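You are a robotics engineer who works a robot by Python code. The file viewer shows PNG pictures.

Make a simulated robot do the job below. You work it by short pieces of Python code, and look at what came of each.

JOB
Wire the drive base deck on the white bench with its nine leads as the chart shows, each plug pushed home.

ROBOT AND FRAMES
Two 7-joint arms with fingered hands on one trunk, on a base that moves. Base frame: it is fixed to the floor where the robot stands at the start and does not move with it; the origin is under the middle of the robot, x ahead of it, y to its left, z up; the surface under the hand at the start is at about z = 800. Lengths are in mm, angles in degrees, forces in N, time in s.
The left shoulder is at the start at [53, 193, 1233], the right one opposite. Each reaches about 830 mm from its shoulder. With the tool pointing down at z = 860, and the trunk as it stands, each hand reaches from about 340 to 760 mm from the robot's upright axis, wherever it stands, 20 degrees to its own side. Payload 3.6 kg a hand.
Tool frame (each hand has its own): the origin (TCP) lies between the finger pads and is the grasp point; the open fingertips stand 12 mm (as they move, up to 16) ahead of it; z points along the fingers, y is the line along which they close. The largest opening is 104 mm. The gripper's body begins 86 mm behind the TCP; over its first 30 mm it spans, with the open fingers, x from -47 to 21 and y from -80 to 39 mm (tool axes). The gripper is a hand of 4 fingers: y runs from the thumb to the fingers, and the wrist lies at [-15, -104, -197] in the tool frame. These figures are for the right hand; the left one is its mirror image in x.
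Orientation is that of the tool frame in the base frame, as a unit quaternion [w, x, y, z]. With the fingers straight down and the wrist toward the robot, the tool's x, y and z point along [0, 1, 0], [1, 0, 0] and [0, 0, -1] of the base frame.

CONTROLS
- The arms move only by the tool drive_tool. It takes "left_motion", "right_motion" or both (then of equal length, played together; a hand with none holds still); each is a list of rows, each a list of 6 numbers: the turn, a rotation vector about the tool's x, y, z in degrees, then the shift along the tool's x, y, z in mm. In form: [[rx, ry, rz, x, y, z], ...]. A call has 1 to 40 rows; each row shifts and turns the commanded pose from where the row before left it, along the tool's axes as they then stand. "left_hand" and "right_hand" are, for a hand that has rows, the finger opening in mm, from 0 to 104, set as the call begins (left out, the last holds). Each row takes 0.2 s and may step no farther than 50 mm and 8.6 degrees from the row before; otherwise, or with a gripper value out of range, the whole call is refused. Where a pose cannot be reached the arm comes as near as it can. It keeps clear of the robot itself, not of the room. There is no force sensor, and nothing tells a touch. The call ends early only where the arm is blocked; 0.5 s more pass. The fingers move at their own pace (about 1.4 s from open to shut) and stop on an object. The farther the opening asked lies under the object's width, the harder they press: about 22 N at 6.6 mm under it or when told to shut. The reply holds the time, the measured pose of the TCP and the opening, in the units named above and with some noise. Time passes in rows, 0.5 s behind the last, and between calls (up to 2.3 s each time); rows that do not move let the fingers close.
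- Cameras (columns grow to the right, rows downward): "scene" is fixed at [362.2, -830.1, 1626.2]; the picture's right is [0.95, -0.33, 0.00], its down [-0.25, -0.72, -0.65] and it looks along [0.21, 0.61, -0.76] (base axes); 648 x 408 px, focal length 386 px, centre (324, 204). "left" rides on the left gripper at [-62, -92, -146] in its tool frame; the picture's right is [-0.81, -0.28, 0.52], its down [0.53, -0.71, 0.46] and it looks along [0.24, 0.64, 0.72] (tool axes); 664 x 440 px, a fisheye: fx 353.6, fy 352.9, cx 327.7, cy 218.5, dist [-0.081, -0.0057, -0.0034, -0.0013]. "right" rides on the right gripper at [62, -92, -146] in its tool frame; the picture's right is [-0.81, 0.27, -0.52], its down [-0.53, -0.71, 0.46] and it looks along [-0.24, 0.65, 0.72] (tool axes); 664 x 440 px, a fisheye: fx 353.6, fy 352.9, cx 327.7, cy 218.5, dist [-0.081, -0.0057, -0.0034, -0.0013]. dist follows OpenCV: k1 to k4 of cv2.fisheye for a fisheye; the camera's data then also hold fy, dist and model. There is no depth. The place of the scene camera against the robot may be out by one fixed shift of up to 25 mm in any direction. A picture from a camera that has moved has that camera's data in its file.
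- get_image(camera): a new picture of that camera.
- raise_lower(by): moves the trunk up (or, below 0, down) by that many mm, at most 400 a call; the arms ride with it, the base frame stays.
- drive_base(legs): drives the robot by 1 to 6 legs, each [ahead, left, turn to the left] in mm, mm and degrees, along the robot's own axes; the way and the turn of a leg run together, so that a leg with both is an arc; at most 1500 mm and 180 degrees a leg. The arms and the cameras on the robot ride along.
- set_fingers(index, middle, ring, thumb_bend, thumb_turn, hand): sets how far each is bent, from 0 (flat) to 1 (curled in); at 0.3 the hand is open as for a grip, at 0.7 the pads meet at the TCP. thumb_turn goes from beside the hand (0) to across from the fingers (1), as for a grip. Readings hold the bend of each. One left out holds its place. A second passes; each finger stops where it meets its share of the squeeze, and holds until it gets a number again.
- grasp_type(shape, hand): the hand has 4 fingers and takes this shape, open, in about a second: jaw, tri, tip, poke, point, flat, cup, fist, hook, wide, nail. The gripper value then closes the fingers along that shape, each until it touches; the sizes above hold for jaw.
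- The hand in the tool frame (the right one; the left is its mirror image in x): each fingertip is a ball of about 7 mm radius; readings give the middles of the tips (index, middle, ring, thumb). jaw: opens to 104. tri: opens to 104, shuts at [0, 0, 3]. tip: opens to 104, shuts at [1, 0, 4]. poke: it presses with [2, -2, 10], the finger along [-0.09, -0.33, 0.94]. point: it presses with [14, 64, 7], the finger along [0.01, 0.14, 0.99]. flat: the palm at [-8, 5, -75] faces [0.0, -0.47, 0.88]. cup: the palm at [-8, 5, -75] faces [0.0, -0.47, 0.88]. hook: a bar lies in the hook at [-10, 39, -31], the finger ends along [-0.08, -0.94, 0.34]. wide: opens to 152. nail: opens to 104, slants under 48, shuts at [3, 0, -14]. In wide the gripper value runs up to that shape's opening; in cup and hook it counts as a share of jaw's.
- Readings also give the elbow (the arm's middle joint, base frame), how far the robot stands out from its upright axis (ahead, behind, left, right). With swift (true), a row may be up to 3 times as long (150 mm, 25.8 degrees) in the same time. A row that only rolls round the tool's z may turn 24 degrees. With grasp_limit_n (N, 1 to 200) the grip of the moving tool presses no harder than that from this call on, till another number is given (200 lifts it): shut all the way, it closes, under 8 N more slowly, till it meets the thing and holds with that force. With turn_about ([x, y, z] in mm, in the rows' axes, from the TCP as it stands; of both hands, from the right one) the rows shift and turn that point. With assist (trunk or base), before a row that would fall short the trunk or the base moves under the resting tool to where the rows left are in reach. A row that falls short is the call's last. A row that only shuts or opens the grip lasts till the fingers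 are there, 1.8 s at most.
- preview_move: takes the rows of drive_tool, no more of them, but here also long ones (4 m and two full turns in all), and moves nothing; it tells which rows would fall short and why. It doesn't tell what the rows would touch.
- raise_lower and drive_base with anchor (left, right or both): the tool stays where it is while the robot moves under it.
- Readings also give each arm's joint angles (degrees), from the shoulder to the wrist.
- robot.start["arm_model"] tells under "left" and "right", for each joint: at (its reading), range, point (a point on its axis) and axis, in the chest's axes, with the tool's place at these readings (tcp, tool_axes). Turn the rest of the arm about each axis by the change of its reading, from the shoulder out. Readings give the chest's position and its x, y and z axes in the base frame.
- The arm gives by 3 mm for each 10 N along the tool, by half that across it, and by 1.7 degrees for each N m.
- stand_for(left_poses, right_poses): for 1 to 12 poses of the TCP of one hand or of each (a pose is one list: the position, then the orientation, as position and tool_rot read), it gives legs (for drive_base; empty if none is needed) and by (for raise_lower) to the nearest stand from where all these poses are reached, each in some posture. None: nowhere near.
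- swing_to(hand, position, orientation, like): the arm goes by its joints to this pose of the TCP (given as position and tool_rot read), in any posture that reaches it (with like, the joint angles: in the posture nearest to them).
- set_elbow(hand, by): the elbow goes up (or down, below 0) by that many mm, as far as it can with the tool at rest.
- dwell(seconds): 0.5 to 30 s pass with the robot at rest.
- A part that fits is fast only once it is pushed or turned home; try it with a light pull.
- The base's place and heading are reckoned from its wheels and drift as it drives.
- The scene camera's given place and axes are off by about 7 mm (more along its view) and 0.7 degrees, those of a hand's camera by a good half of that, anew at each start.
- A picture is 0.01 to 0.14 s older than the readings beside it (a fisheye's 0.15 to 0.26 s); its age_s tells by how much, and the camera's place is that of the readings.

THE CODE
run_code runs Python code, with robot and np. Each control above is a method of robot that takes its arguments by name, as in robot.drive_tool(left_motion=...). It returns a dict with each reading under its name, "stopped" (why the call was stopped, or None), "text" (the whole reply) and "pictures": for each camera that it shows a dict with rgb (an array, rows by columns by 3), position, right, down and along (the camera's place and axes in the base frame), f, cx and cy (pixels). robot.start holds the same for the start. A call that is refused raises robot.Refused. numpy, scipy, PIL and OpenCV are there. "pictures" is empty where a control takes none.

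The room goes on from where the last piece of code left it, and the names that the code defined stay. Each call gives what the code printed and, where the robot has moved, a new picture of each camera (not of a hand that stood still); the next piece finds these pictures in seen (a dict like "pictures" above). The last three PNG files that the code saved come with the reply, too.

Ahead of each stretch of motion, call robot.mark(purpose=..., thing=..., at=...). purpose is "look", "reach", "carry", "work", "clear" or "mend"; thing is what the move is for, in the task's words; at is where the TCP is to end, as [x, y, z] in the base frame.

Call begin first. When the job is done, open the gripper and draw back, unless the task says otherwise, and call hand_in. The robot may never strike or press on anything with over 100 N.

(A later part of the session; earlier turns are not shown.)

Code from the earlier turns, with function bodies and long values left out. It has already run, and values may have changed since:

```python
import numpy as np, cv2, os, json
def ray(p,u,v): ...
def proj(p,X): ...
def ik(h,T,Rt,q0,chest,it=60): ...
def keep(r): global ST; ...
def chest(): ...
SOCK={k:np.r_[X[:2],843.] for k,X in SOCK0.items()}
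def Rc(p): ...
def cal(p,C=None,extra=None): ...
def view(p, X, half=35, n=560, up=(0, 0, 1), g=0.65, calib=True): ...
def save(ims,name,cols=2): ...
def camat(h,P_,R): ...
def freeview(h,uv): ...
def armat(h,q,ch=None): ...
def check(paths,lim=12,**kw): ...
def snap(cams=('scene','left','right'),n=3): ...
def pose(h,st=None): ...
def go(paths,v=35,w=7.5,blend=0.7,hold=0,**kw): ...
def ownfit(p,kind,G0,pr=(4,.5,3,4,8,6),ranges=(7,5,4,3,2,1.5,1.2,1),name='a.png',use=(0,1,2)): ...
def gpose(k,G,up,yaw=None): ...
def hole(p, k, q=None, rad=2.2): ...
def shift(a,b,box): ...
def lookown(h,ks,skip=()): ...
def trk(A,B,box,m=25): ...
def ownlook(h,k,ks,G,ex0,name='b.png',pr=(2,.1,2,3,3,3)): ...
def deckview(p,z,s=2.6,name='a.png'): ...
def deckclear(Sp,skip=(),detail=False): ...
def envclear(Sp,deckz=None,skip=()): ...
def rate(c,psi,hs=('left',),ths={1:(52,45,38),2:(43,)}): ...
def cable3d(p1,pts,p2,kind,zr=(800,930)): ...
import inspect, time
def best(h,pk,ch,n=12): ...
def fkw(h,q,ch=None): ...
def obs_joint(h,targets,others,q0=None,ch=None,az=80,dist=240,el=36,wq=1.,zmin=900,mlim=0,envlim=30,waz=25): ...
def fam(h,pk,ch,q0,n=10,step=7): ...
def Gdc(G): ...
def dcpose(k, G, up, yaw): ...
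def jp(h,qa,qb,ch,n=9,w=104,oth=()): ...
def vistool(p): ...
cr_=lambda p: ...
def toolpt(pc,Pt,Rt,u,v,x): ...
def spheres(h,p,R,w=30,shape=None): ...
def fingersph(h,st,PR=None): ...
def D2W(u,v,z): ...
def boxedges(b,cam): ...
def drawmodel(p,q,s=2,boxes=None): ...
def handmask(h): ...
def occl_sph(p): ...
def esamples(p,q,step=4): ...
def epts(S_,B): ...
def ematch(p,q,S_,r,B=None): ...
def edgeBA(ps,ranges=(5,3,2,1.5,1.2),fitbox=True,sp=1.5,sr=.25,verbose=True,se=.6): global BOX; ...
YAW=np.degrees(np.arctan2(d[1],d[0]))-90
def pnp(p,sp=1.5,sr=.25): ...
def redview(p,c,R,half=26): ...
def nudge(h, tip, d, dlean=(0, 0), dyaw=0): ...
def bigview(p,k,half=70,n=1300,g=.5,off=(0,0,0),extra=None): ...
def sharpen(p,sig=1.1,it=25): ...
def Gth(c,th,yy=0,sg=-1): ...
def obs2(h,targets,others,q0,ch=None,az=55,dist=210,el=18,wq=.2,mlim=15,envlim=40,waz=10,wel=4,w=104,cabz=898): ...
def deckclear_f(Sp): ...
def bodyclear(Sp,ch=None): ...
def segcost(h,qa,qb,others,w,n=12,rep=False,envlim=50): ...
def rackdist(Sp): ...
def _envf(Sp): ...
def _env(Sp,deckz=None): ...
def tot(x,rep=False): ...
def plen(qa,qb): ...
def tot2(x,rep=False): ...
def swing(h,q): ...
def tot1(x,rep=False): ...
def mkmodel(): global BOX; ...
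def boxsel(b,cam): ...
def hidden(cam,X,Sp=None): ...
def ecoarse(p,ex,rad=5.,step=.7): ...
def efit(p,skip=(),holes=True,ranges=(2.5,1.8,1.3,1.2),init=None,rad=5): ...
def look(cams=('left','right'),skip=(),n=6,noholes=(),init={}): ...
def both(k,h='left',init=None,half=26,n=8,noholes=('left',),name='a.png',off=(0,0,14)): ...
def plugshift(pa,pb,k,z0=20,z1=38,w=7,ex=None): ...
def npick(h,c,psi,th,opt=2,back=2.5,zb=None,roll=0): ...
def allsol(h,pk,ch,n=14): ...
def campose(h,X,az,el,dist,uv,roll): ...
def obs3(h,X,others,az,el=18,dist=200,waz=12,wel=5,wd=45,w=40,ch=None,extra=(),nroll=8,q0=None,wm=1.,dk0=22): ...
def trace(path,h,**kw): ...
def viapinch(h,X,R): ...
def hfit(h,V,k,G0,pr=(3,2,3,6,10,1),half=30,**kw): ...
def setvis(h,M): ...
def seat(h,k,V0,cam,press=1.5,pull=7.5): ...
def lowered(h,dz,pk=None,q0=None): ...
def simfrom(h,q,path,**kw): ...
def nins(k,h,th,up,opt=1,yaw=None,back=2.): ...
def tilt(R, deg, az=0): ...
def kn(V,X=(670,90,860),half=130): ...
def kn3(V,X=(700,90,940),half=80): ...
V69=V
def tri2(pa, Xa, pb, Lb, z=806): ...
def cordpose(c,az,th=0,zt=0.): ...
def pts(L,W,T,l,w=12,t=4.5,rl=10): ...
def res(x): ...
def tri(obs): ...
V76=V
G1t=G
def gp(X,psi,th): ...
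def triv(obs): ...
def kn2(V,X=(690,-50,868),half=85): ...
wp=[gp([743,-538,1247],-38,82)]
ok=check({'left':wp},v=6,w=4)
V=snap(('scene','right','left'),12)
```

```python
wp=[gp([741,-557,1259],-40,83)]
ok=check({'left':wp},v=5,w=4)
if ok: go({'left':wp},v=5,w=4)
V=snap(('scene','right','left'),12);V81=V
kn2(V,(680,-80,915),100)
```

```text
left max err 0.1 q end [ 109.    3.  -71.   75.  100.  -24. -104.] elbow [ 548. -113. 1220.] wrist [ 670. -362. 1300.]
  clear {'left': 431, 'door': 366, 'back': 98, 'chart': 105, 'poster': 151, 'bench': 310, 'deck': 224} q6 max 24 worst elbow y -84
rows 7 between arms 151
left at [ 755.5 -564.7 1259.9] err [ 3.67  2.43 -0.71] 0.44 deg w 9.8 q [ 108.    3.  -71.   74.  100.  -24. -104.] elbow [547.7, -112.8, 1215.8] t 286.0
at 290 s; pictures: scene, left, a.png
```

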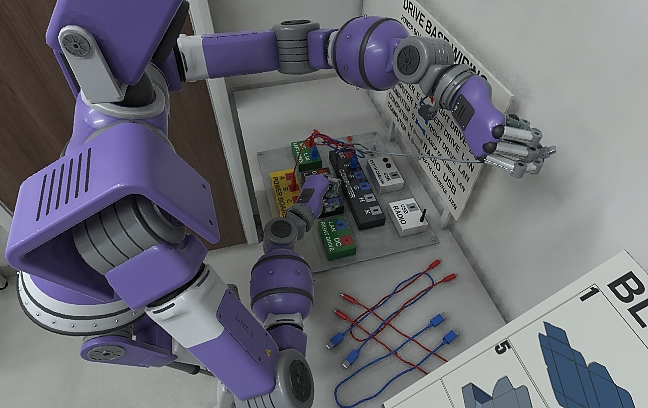

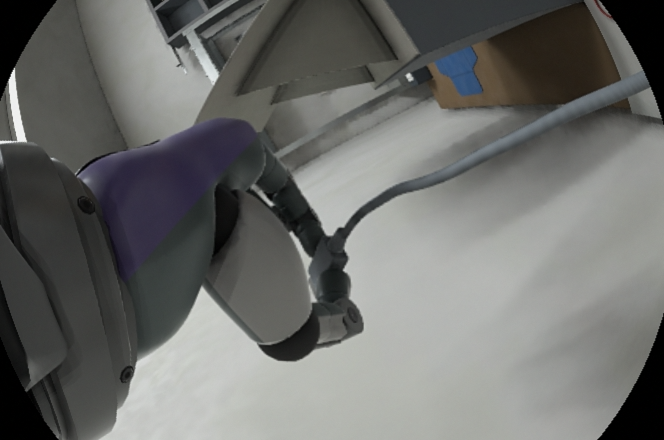

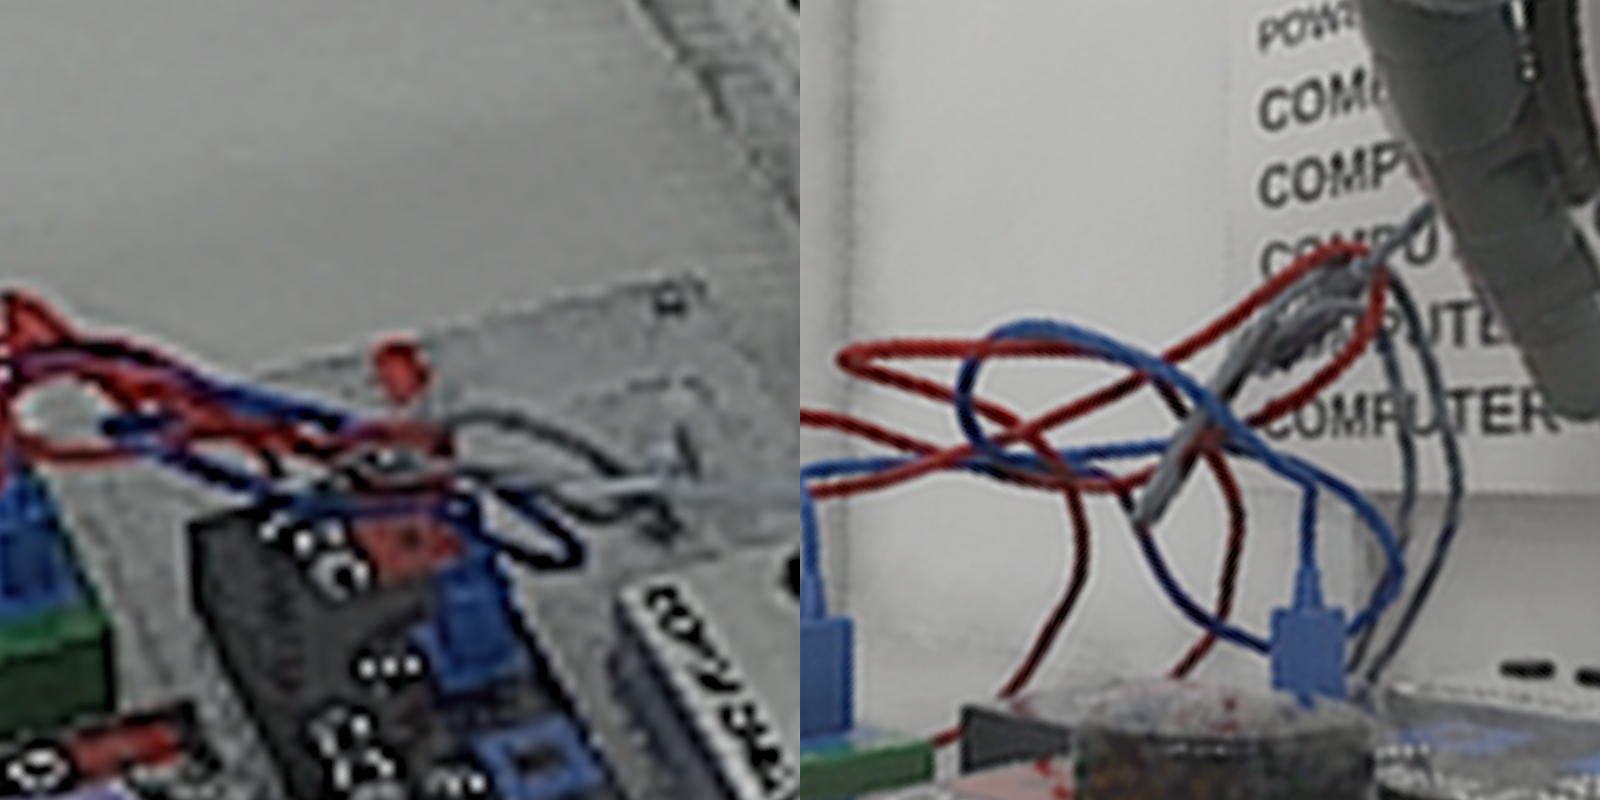

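```python
V=snap(('scene','right'),30)
X=[690,-112,932];save([view(sharpen(V['scene'],.7,12),X,40,800,g=.8),view(sharpen(V['right'],1.,25),X,40,800,g=.6)],'a.png',2)
r=robot.get_image(camera='left');print({k:v for k,v in ST.items() if 'left' in k and ('tip' in k or 'bend' in k or 'finger' in k)});print({k:v for k,v in V76['left']['st'].items() if 'left' in k and ('tip' in k or 'bend' in k or 'finger' in k)})
```

```text
{'left_bend': [0.74, 1.0, 1.0, 0.5, 1.0], 'left_fingertips': [[-4.6, 11.2, -12.3], [9.5, -1.5, -59.0], [25.1, -3.9, -66.0], [-3.7, -13.6, -14.4]]}
{'left_bend': [0.74, 1.0, 1.0, 0.5, 1.0], 'left_fingertips': [[-2.9, 11.5, -12.7], [9.5, -1.5, -59.0], [25.1, -3.9, -66.0], [-3.4, -14.1, -14.4]]}
at 290 s; pictures: a.png
```

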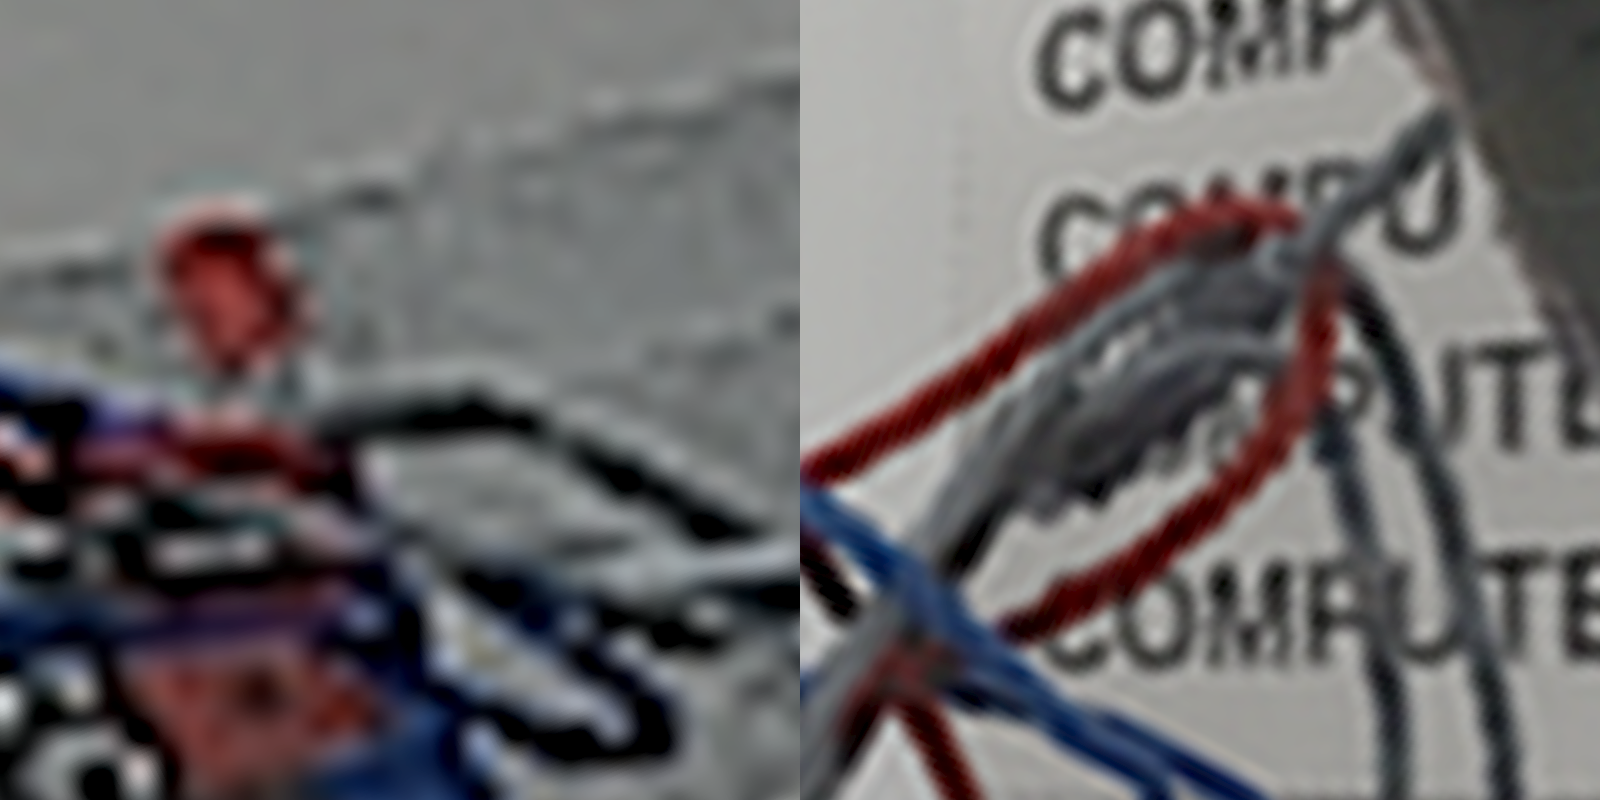

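```python
wp=[gp([741,-567,1266],-40,83)]
go({'left':wp},v=3,w=4)
print(ST['left_fingertips'])
V=snap(('scene','right'),8);V81=V
kn2(V,(660,-70,905),120)
```

```text
left at [ 755.2 -574.9 1266.1] err [ 3.37  2.23 -1.51] 0.44 deg w 9.8 q [ 109.    1.  -70.   72.  100.  -25. -104.] elbow [548.4, -126.0, 1222.6] t 291.8
[[-3.0, 11.8, -14.2], [9.5, -1.5, -59.0], [25.1, -3.9, -66.0], [-4.0, -14.2, -15.6]]
at 297 s; pictures: scene, left, a.png
```

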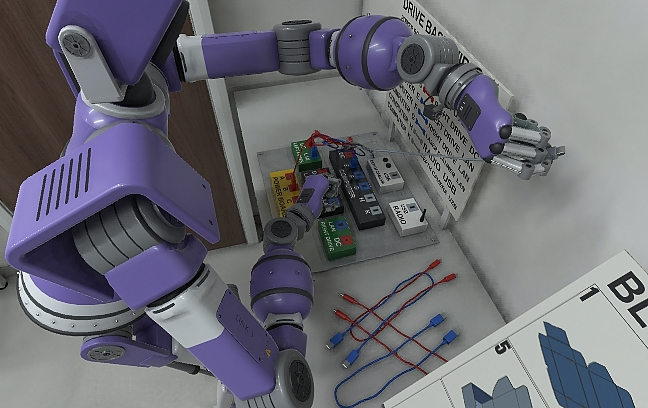

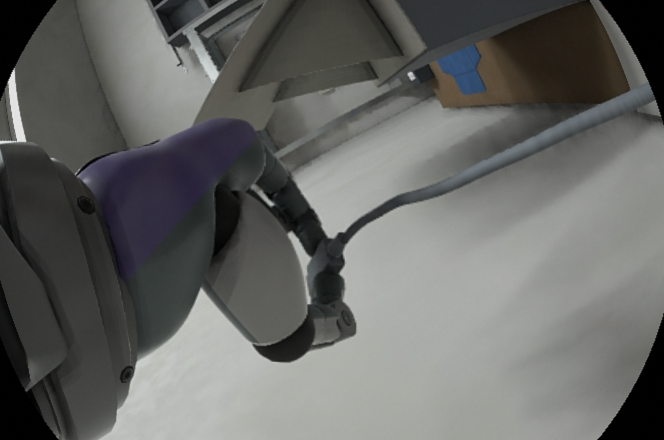

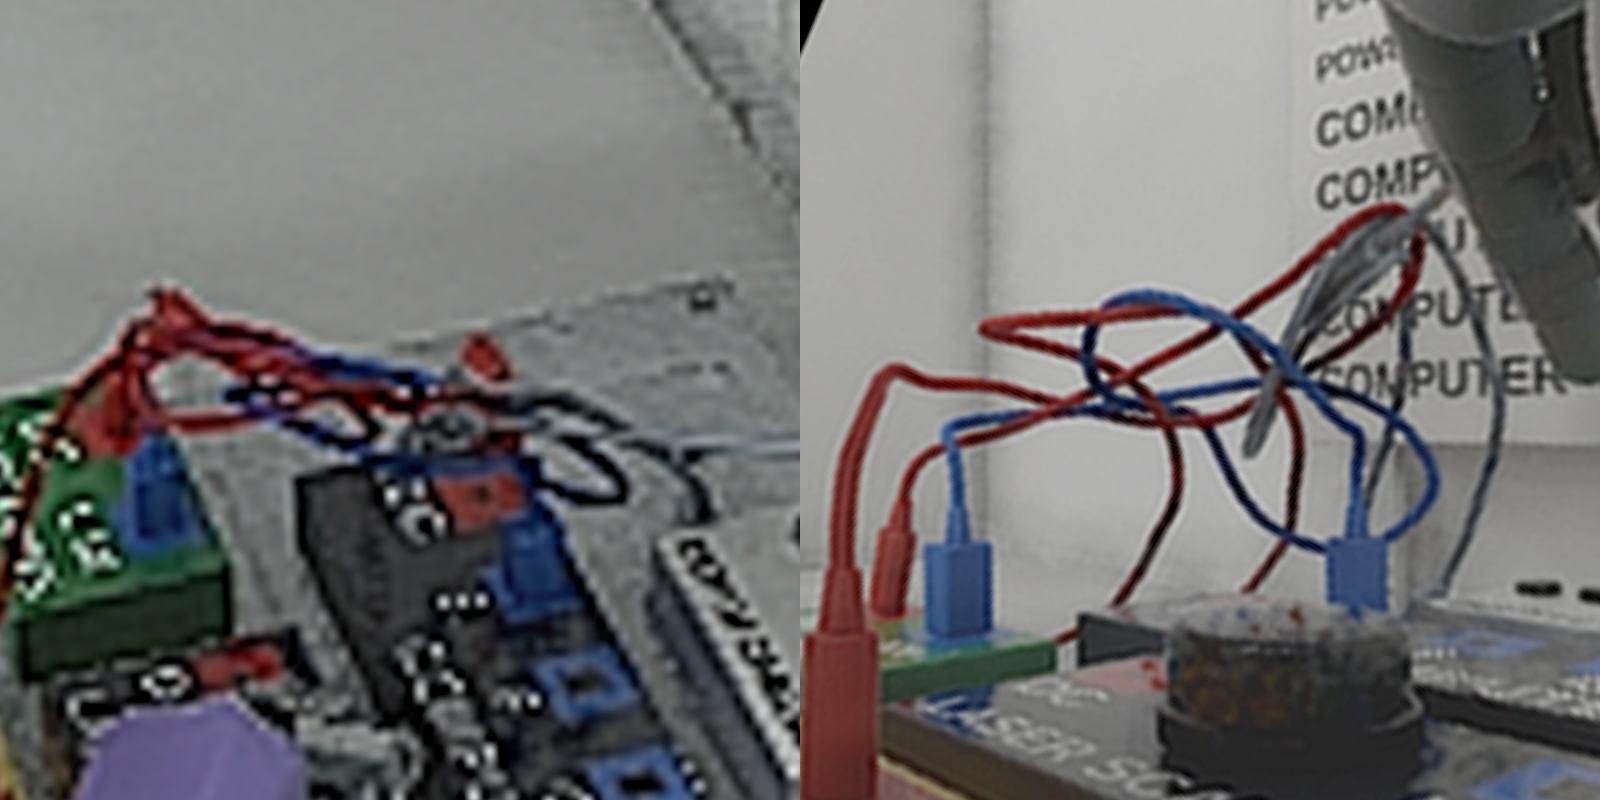

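```python
V=snap(('right',),20)
save([view(sharpen(x['right'],1.,20),SOCK['LDDC']+[0,0,20],35,700,g=.6) for x in (V69,V)],'a.png',2)
```

```text
at 297 s; pictures: a.png
```

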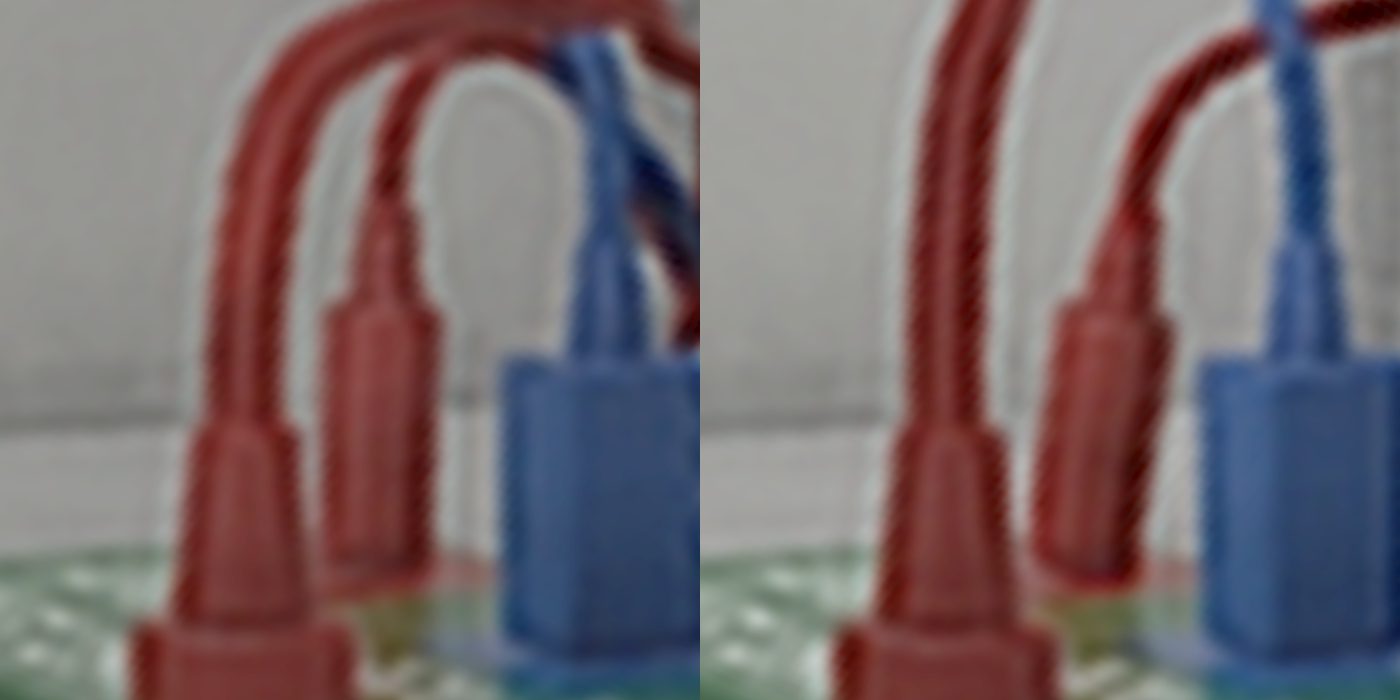

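```python
wp=[gp([745,-530,1265],-38,86),gp([750,-350,1400],-25,105),gp([755,-100,1465],-5,118),gp([765,150,1450],20,120)]
trace({'left':wp},'left',v=30);ok=check({'left':wp},v=30)
robot.mark(purpose='mend',thing='grey USB lead caught in the red loop',at=[765,150,1450])
if ok: go({'left':wp},v=30)
V=snap(('scene','right'),8);V82=V
kn2(V,(680,40,900),150)
```

```text
[ 110.    1.  -71.   72.  100.  -24. -104.] 0.1 [ 547. -124. 1224.]
    [113.  19. -74.  91.  85. -15. -86.] 0.1 [ 539.  -28. 1240.]
    [114.  34. -66. 101.  73. -14. -77.] 0.0 [ 508.   50. 1248.]
    [115.  52. -64. 107.  77. -10. -82.] 0.2 [ 446.  128. 1252.]
    [ 108.   65.  -53.  104.  108.  -11. -118.] 0.1 [ 391.  170. 1235.]
    [  93.   73.  -37.   97.  120.  -14. -137.] 0.1 [ 346.  191. 1216.]
    [  86.   74.  -28.   89.  126.  -17. -148.] 0.0 [ 335.  194. 1209.]
left max err 0.3 q end [  86.   74.  -28.   89.  126.  -17. -148.] elbow [ 335.  194. 1209.] wrist [ 572.  190. 1375.]
  clear {'left': 144, 'door': 61, 'back': 97, 'chart': 63, 'poster': 145, 'bench': 310, 'deck': 224} q6 max 24 worst elbow y 202
rows 29 between arms 148
left at [ 779.1  152.5 1461.1] err [ 3.62 -0.46  0.91] 0.42 deg w 9.5 q [  87.   73.  -29.   88.  124.  -17. -146.] elbow [342.0, 191.9, 1207.7] t 303.8
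at 309 s; pictures: scene, left, a.png
```

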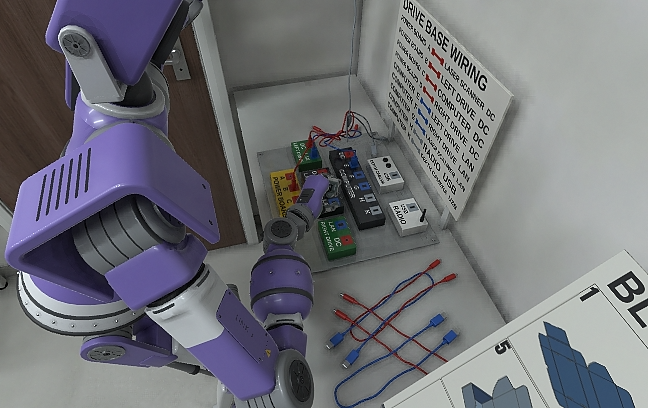

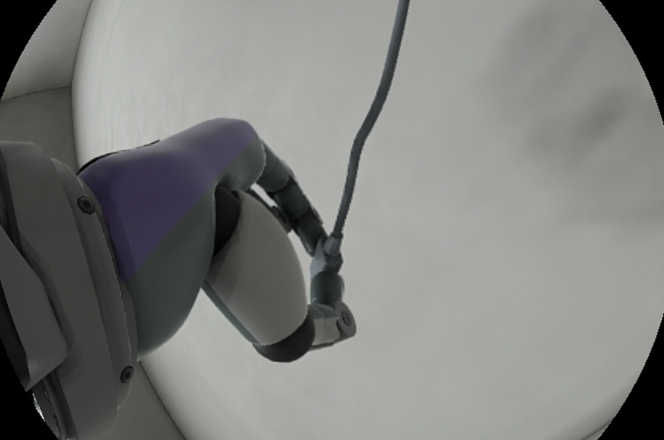

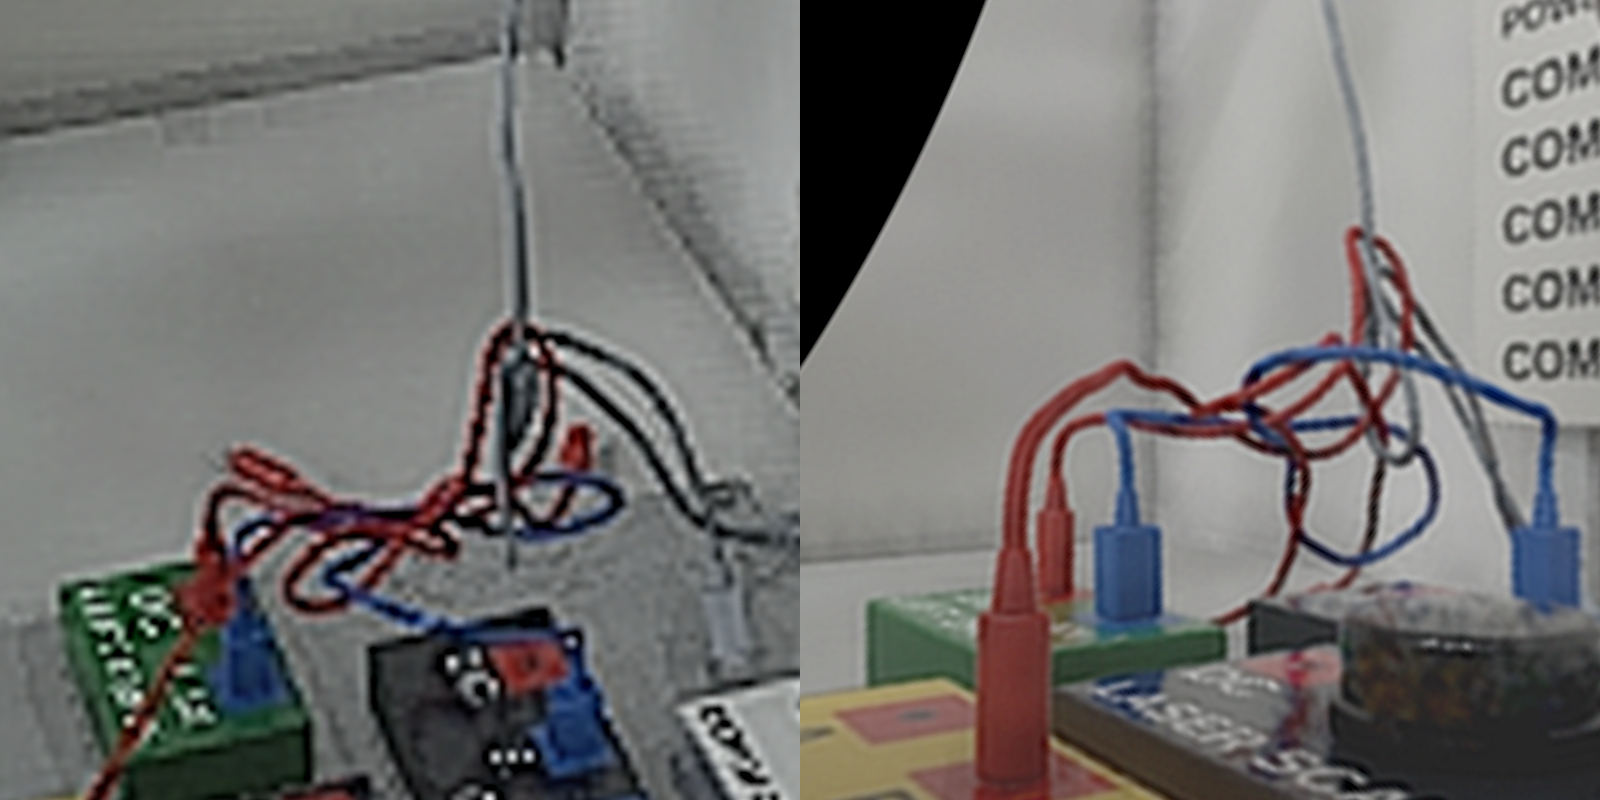

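```python
V=snap(('scene','right'),40);V83=V
X=[695,0,915];save([view(sharpen(V['scene'],.7,12),X,62,900,g=.8),view(sharpen(V['right'],1.,25),X,62,900,g=.6)],'a.png',2)
```

```text
at 312 s; pictures: a.png
```

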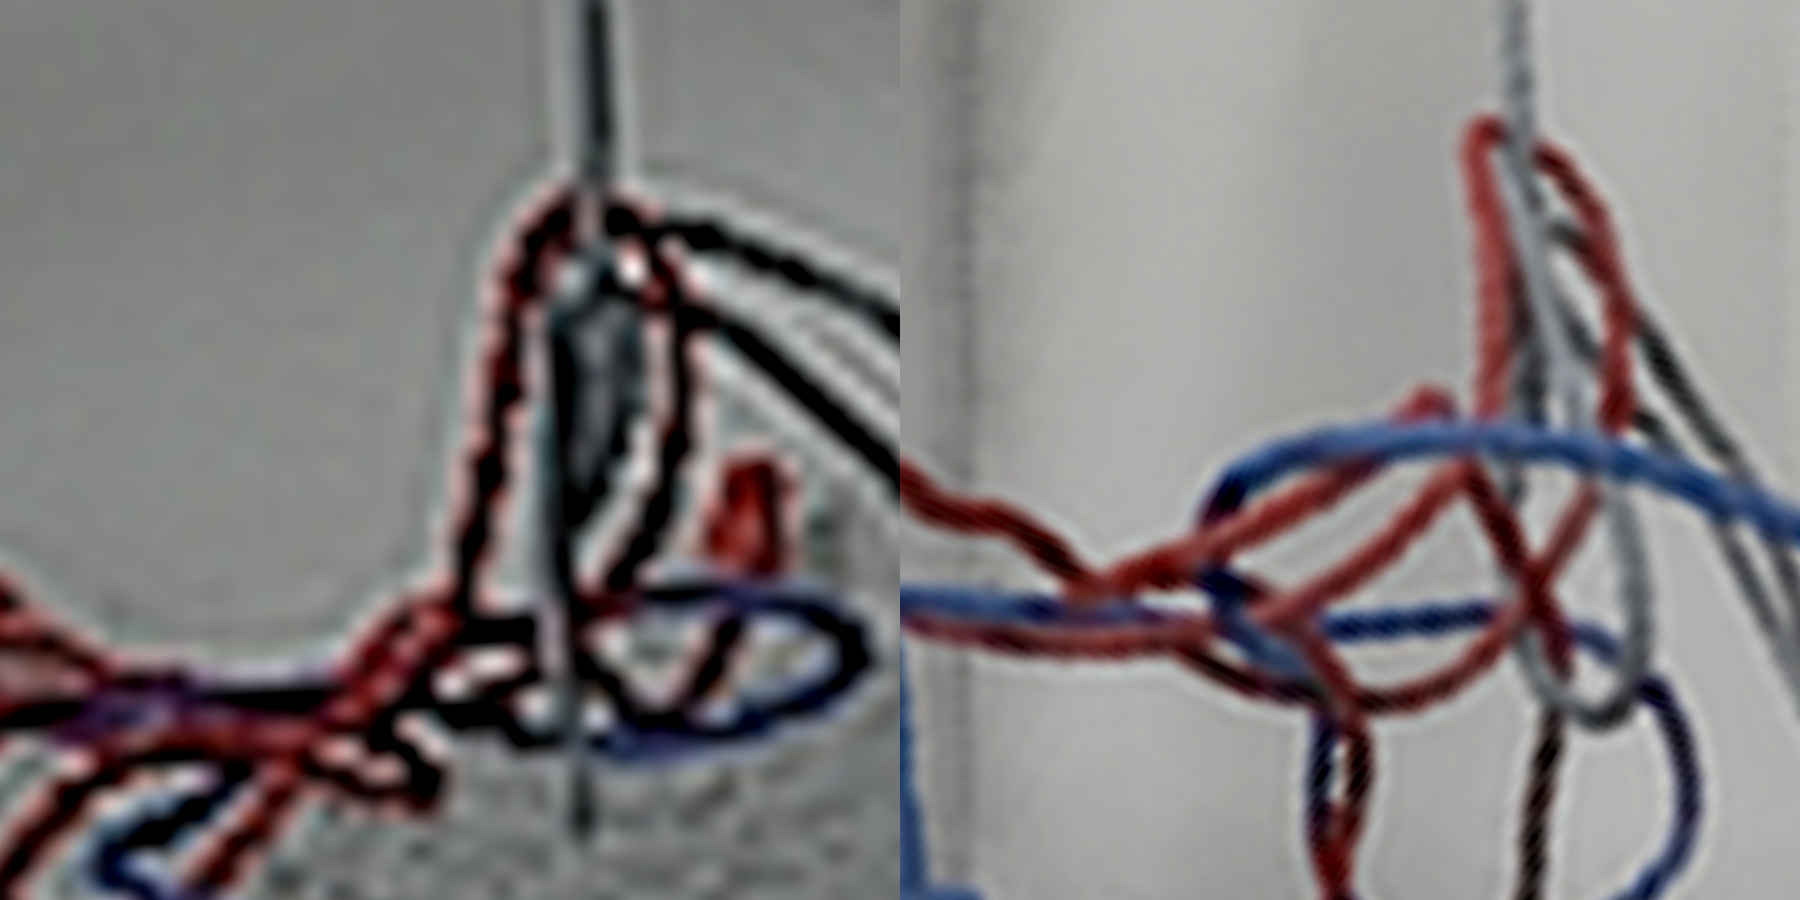

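```python
wp=[gp([775,285,1425],65,120)]
trace({'left':wp},'left',v=25);ok=check({'left':wp},v=25)
if ok:
    go({'left':wp},v=25)
    P_,R_=pose('left');dn=R_.T@np.array([0,-15,-85.]);rows=[[0,0,0,*dn],[0]*6,[0,0,0,*(-dn)],[0]*6]*2
    keep(robot.drive_tool(left_motion=[[float(x) for x in r] for r in rows],swift=True));print(ST['left_position'],ST['left_gripper_width'])
V=snap(('scene','right'),8);V84=V
kn2(V,(690,60,890),140)
```

```text
[  86.   74.  -27.   89.  125.  -17. -147.] 0.2 [ 336.  194. 1208.]
    [  86.   75.  -28.   89.  124.  -16. -147.] 0.2 [ 334.  194. 1209.]
    [  94.   78.  -41.   90.  113.   -8. -135.] 0.3 [ 321.  199. 1224.]
    [ 95.  79. -44.  91.  55.  -7. -79.] 0.3 [ 319.  200. 1225.]
    [ 83.  74. -27.  91.  35. -15. -68.] 0.0 [ 334.  194. 1204.]
    [ 79.  70. -20.  90.  24. -21. -66.] 0.2 [ 350.  186. 1187.]
    [ 79.  65. -16.  88.  14. -26. -66.] 0.1 [ 369.  176. 1174.]
    [ 79.  61. -14.  85.   6. -29. -66.] 0.0 [ 385.  165. 1166.]
    [ 79.  60. -14.  85.   4. -29. -66.] 0.1 [ 388.  163. 1164.]
    [ 79.  60. -14.  85.   4. -29. -66.] 0.1 [ 388.  163. 1164.]
left max err 0.3 q end [ 79.  60. -14.  85.   4. -29. -66.] elbow [ 388.  163. 1164.] wrist [ 610.  177. 1350.]
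  clear {'left': 100, 'door': 59, 'back': 98, 'chart': 104, 'poster': 704, 'bench': 268, 'deck': 265} q6 max 29 worst elbow y 203
rows 8 between arms 339
left at [ 782.   295.6 1436.8] err [1.69 1.1  1.61] 0.59 deg w 9.6 q [ 81.  61. -18.  84.   2. -30. -62.] elbow [382.4, 167.9, 1173.6] t 314.7
[780.7, 294.6, 1439.3] 9.8
at 318 s; pictures: scene, left, a.png
```

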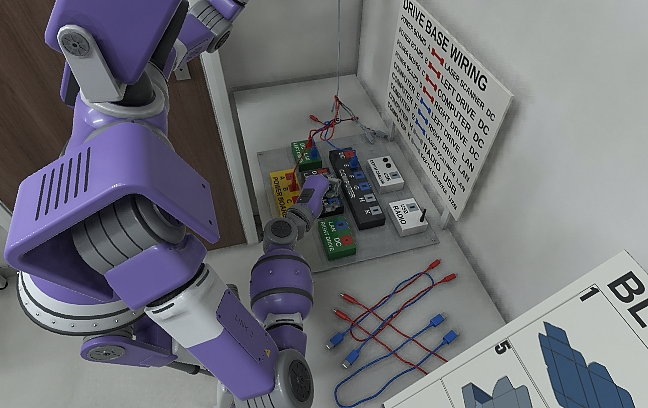

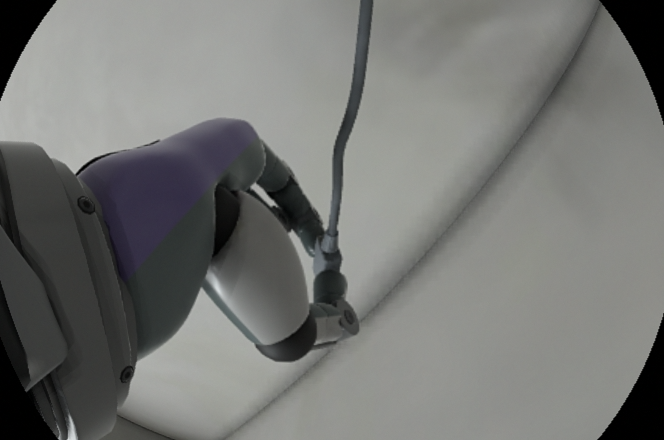

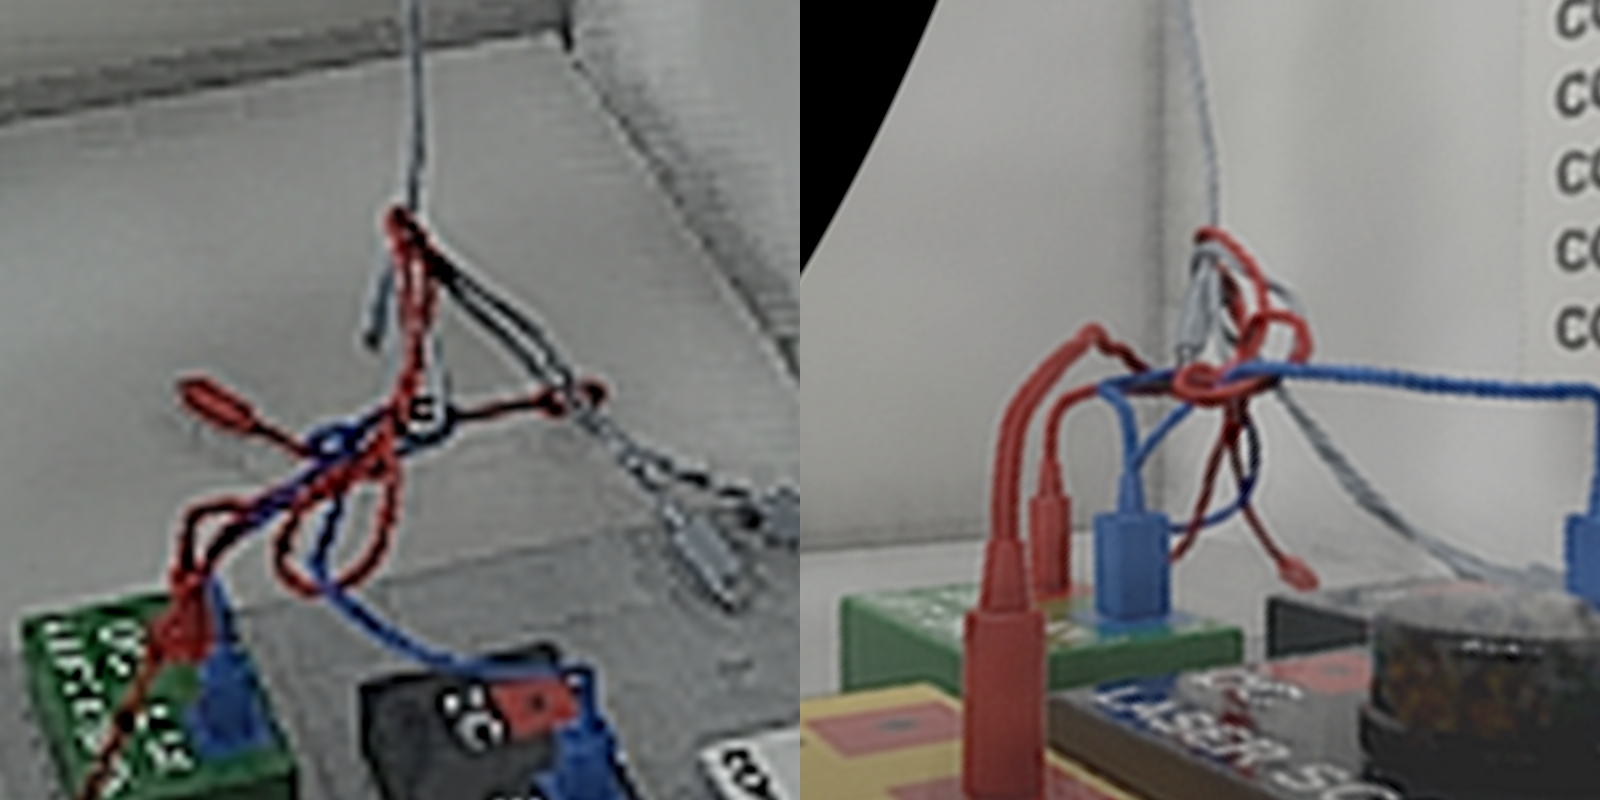

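```python
V=snap(('left',),8);G=ownfit(V['left'],'USB',G1t,pr=(3,.5,3,4,10,8));G1t=G
def upose(k,h,G,up):
    for yy in (YAW,YAW+180):
        pk=gpose(k,G,up,yy)
        if pk[1][0,1]>0: return pk
hvL=upose('DEP','left',G,12);print(hvL[0],envclear(spheres('left',*hvL,11)))
ch=chest();qL=ik('left',*hvL,[60,36,-50,71,70,-33,25],ch,100)[0];print(qL)
oth=[np.r_[spheres('left',*hvL,11),armat('left',qL,ch)]]
t0=time.time() if 'time' in globals() else None
for az in (35,60):
    print(az);o_=obs3('right',SOCK['DEP']+[0,0,6],oth,az,el=18,dist=190,w=40,nroll=6);globals()['oDEP%d'%az]=o_
```

```text
x [-1.07  0.45 -0.53  1.96 -1.88 -0.13] 
sd [0.57 0.46 0.2  0.88 0.45 0.6 ] inl [77] med res 0.58
G [ -4.03  -1.5  -13.22] axis [ 0.66 -0.08  0.75] y [-0.04 -1.   -0.07]
[ 791.83 -178.3   859.82] {'left': 387, 'door': 392, 'back': 49, 'chart': 7, 'poster': 557, 'bench': 57, 'deck': 19}
[ 60.46  36.5  -47.44  74.2   78.68 -31.85  18.45]
35
J 1.1 az/el/d 36 18 224 uv [178. 246.] tcp [ 790. -236.  919.] cam [ 617. -296.  914.] q [ 64.  24. -69.  87. -39. -17.  57.] elbow [ 438. -590. 1018.] env 35 deck 51 other 56 body 212 turn 2
J 0.8 az/el/d 34 18 212 uv [196. 270.] tcp [ 792. -217.  911.] cam [ 622. -285.  911.] q [ 65.  21. -69.  82. -38. -13.  57.] elbow [ 445. -575. 1017.] env 34 deck 48 other 35 body 206 turn 2
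J 0.8 az/el/d 35 18 198 uv [145. 309.] tcp [ 796. -201.  943.] cam [ 636. -282.  907.] q [ 50.   9. -40.  79. -70.  10.  61.] elbow [ 396. -517.  965.] env 35 deck 42 other 35 body 143 turn 13
60
J 1.1 az/el/d 59 18 192 uv [ 93. 324.] tcp [ 786. -185.  975.] cam [ 696. -329.  905.] q [ 60.   3. -29.  57. -57.  55.  32.] elbow [ 443. -492.  998.] env 35 deck 48 other 46 body 151 turn 44
J 2.4 az/el/d 59 18 245 uv [186. 297.] tcp [ 791. -236.  930.] cam [ 670. -373.  921.] q [ 65.  18. -51.  62. -43.  38.  58.] elbow [ 453. -565. 1022.] env 34 deck 36 other 59 body 200 turn 29
J 1.3 az/el/d 59 18 211 uv [137. 250.] tcp [ 786. -197.  954.] cam [ 687. -345.  909.] q [ 60.  13. -43.  71. -62.  36.  34.] elbow [ 437. -541.  999.] env 35 deck 57 other 35 body 177 turn 46
at 318 s; pictures: a.png
```

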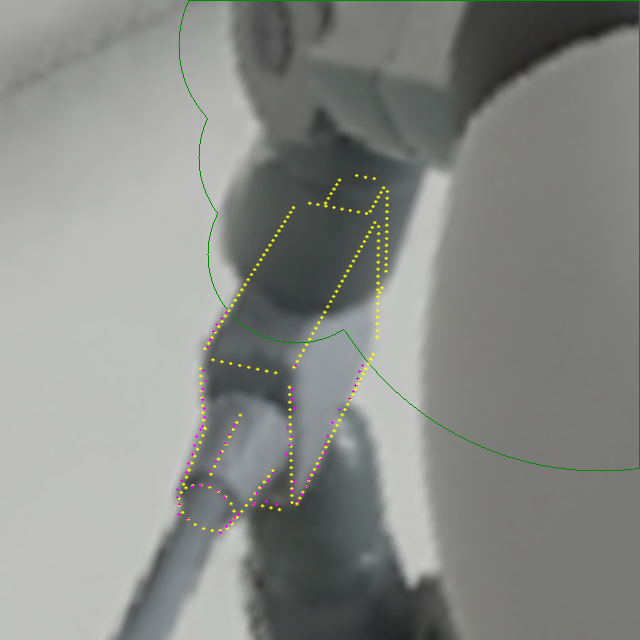

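```python
Rr=pose('right')[1];ob=(np.array([782,-240,921.]),oDEP35[2][1])
c_=camat('right',*ob);print(c_['position'],proj(c_,SOCK['DEP']),freeview('right',proj(c_,SOCK['DEP'])),freeview('right',proj(c_,SOCK['DEP']+[0,0,40])))
hv=upose('DEP','left',G,14)
wp=[gp([800,290,1250],75,95),gp([815,270,1050],80,55),gp([805,170,960],80,20),gp([785,-40,960],84,-20),(hv[0]+[-8,25,45],hv[1]),hv]
path={'left':wp,'right':[(pose('right')[0]+[60,-10,25],Rr),(ob[0]+[-50,-8,10],ob[1]),ob]}
trace({'left':wp},'left');print(check(path))
```

```text
[ 621.62 -321.16  884.75] [164.02 259.65] 120.98289286606703 66.60249214862773
    [ 78.  58. -10.  85.   6. -30. -71.] 0.1 [ 394.  158. 1158.]
    [ 68.  46.  -2.  87.  -7. -44. -60.] 0.0 [ 412.  120. 1099.]
    [ 65.  35.   4.  80.  -6. -57. -50.] 0.0 [ 429.   76. 1061.]
    [ 65.  27.  11.  71.   6. -68. -44.] 0.0 [ 444.   44. 1048.]
    [ 64.  16.  19.  75.  16. -85. -31.] 0.0 [ 454.   -5. 1029.]
    [ 60.  -0.  27.  83.  22. -92. -16.] 0.0 [445. -90. 999.]
    [ 54. -11.  31.  75.  29. -76. -19.] 0.0 [ 417. -147.  980.]
    [ 54. -11.  31.  75.  29. -76. -19.] 0.0 [ 417. -147.  980.]
left max err 0.1 q end [ 54. -11.  31.  75.  29. -76. -19.] elbow [ 417. -147.  980.] wrist [683. -32. 991.]
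  clear {'left': 98, 'door': 89, 'back': 50, 'chart': 7, 'poster': 486, 'bench': 59, 'deck': 21} q6 max 93 worst elbow y 194
right max err 0.2 q end [ 42.   9. -31.  81. -72.  18.  56.] elbow [ 363. -524.  948.] wrist [ 622. -395.  942.]
  clear {'left': 615, 'door': 554, 'back': 91, 'chart': 48, 'poster': 21, 'bench': 58, 'deck': 23} q6 max 38 worst elbow y -653
rows 30 between arms 58
NOT OK: every row is in reach
False
at 318 s; pictures: scene
```

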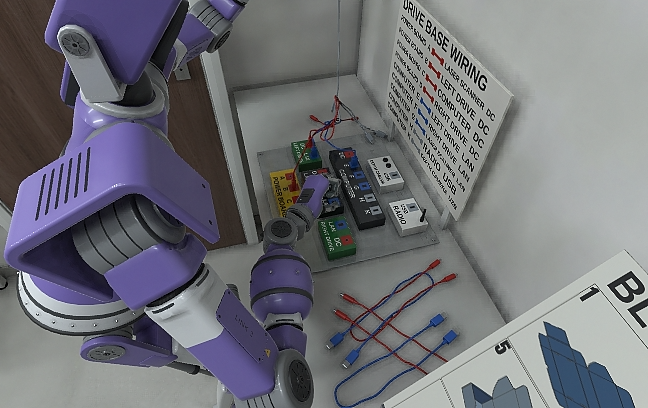

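```python
ob=(np.array([786,-238,921.]),Rr);c_=camat('right',*ob);print(c_['position'],proj(c_,SOCK['DEP']),freeview('right',proj(c_,SOCK['DEP'])),freeview('right',proj(c_,SOCK['DEP']+[0,0,40])))
path={'left':wp,'right':[(pose('right')[0]+[60,-10,20],Rr),(ob[0]+[-50,-8,5],ob[1]),ob]}
ok=check(path,lim=6)
robot.mark(purpose='carry',thing='grey USB plug to DEPTH CAMERA',at=hv[0].round().tolist())
if ok: go(path)
V=both('DEP',half=34);V85=V
```

```text
[ 613.22 -299.4   920.75] [171.06 256.65] 113.93550825400814 63.27774997625585
left max err 0.1 q end [ 54. -11.  31.  75.  29. -76. -19.] elbow [ 417. -147.  980.] wrist [683. -32. 991.]
  clear {'left': 98, 'door': 89, 'back': 50, 'chart': 7, 'poster': 486, 'bench': 59, 'deck': 21} q6 max 93 worst elbow y 194
right max err 0.2 q end [ 66.  25. -70.  88. -37. -18.  58.] elbow [ 441. -597. 1024.] wrist [ 616. -371.  981.]
  clear {'left': 609, 'door': 554, 'back': 81, 'chart': 39, 'poster': 22, 'bench': 68, 'deck': 31} q6 max 38 worst elbow y -652
rows 30 between arms 54
left at [ 793.9 -178.9  860.8] err [ 2.07 -0.6  -1.02] 0.23 deg w 9.1 q [ 48.  13.  -5.  74.  54. -58.   3.] elbow [393.5, -36.6, 969.0] t 324.2
right at [ 785.1 -237.8  920.7] err [-0.9  0.2 -0.3] 0.35 deg w 39.9 q [ 65.  25. -70.  88. -36. -18.  57.] elbow [442.8, -596.4, 1025.6] t 324.2
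left 0 426 med 0.20 [ 0.12 -0.21  0.1  -0.8  -0.41  0.63] sd [0.23 0.23 0.18]
right 2 525 med 0.28 [ 0.16 -0.05  0.14  0.51  3.35  0.84] sd [0.14 0.12 0.16]
left picture right [-0.45 -0.89  0.  ] elev 52 px/mm 11.5
right picture right [ 0.59 -0.81  0.  ] elev 18 px/mm 11.5
at 324 s; pictures: scene, right, left, a.png
```

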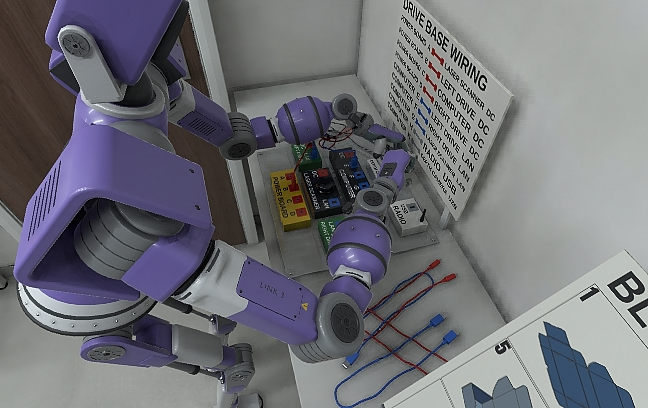

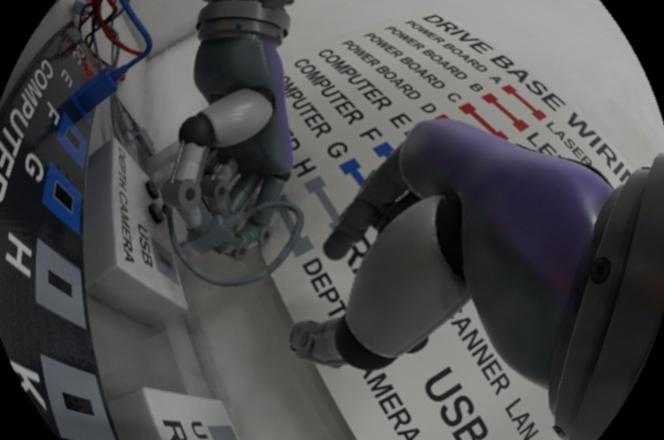

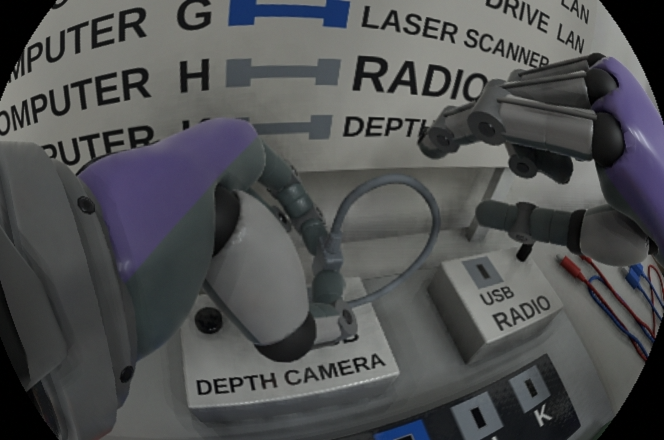

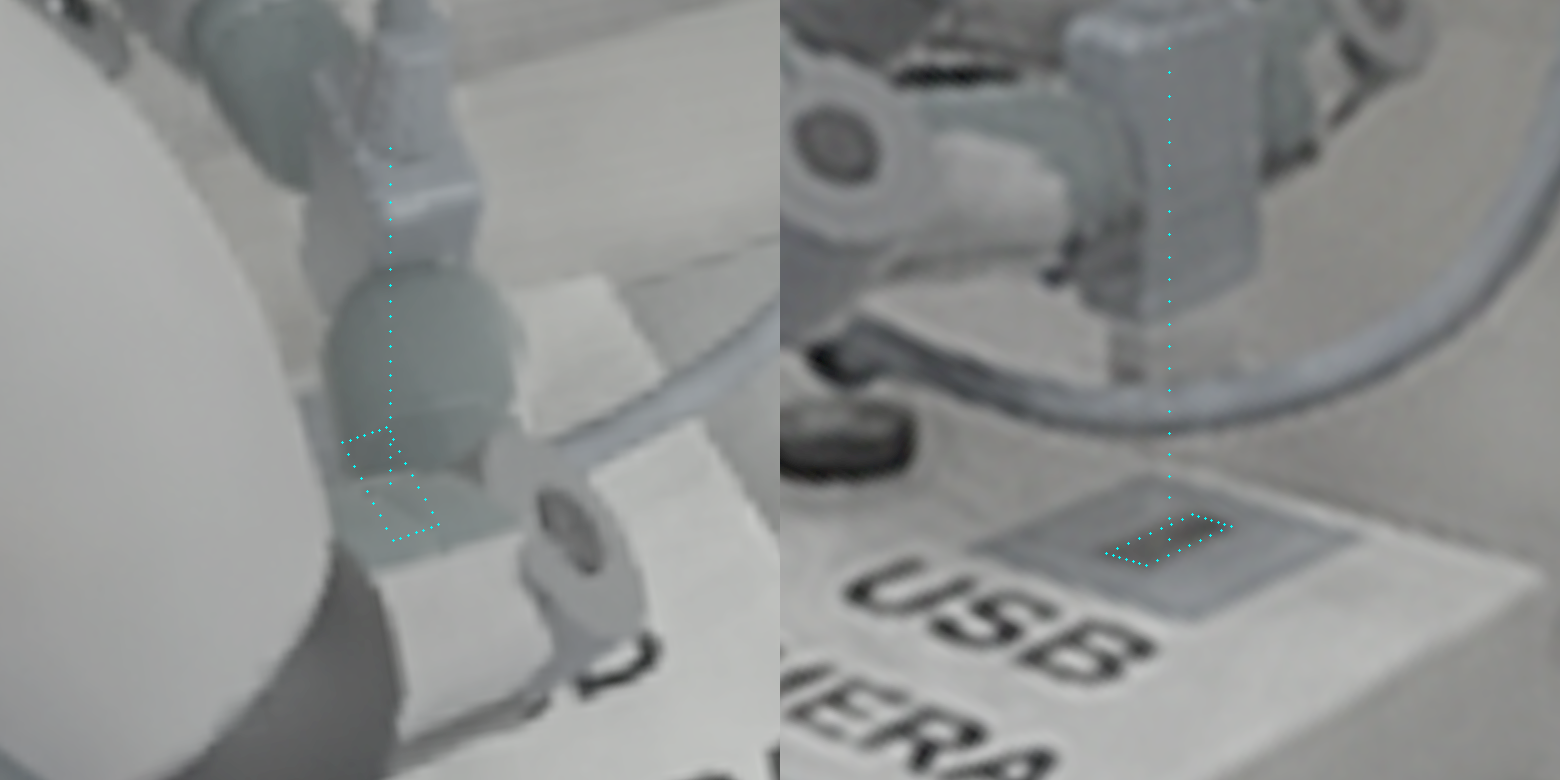

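```python
M=hfit('left',V,'DEP',G,pr=(3,1,3,4,6,5))
qa=cal(V['left'],extra=V['left']['pnp']);qb=cal(V['right'],extra=V['right']['pnp'])
va=view(qa,SOCK['DEP']+[0,0,14],34,780,calib=False);vb=view(qb,SOCK['DEP']+[0,0,14],34,780,calib=False)
Lb=np.array([(80,345),(200,390),(330,412),(450,400),(580,360),(680,290),(750,190)],float);t=np.linspace(0,6,300);Lb=np.c_[np.interp(t,range(7),Lb[:,0]),np.interp(t,range(7),Lb[:,1])]
for ua in ((560,458),(660,410),(760,335)):
    d=ray(va,*ua);best=min(((np.linalg.norm(Lb-proj(vb,va['position']+d*s),axis=1).min(),s) for s in np.arange(120,230,.25)));print((va['position']+d*best[1]-SOCK['DEP']).round(1),round(best[0]))
```

```text
x [-0.24  0.74 -0.16 -5.7  -3.22  2.45] 
sd [0.07 0.09 0.06 0.34 0.26 0.63] inl [44, 81] med res 0.30
tip-socket [ 2.12  1.46 14.01] lean x,y deg [5.92 3.34] yaw -2.3 | G [ -4.33  -2.22 -13.34] axis [0.7  0.02 0.71] vis-kin [-1.33  1.07  0.6 ]
[-15.5  -8.   18. ] 1
[-16.7 -16.6  20.8] 1
[-16.2 -26.1  24.8] 1
at 324 s; pictures: a.png
```

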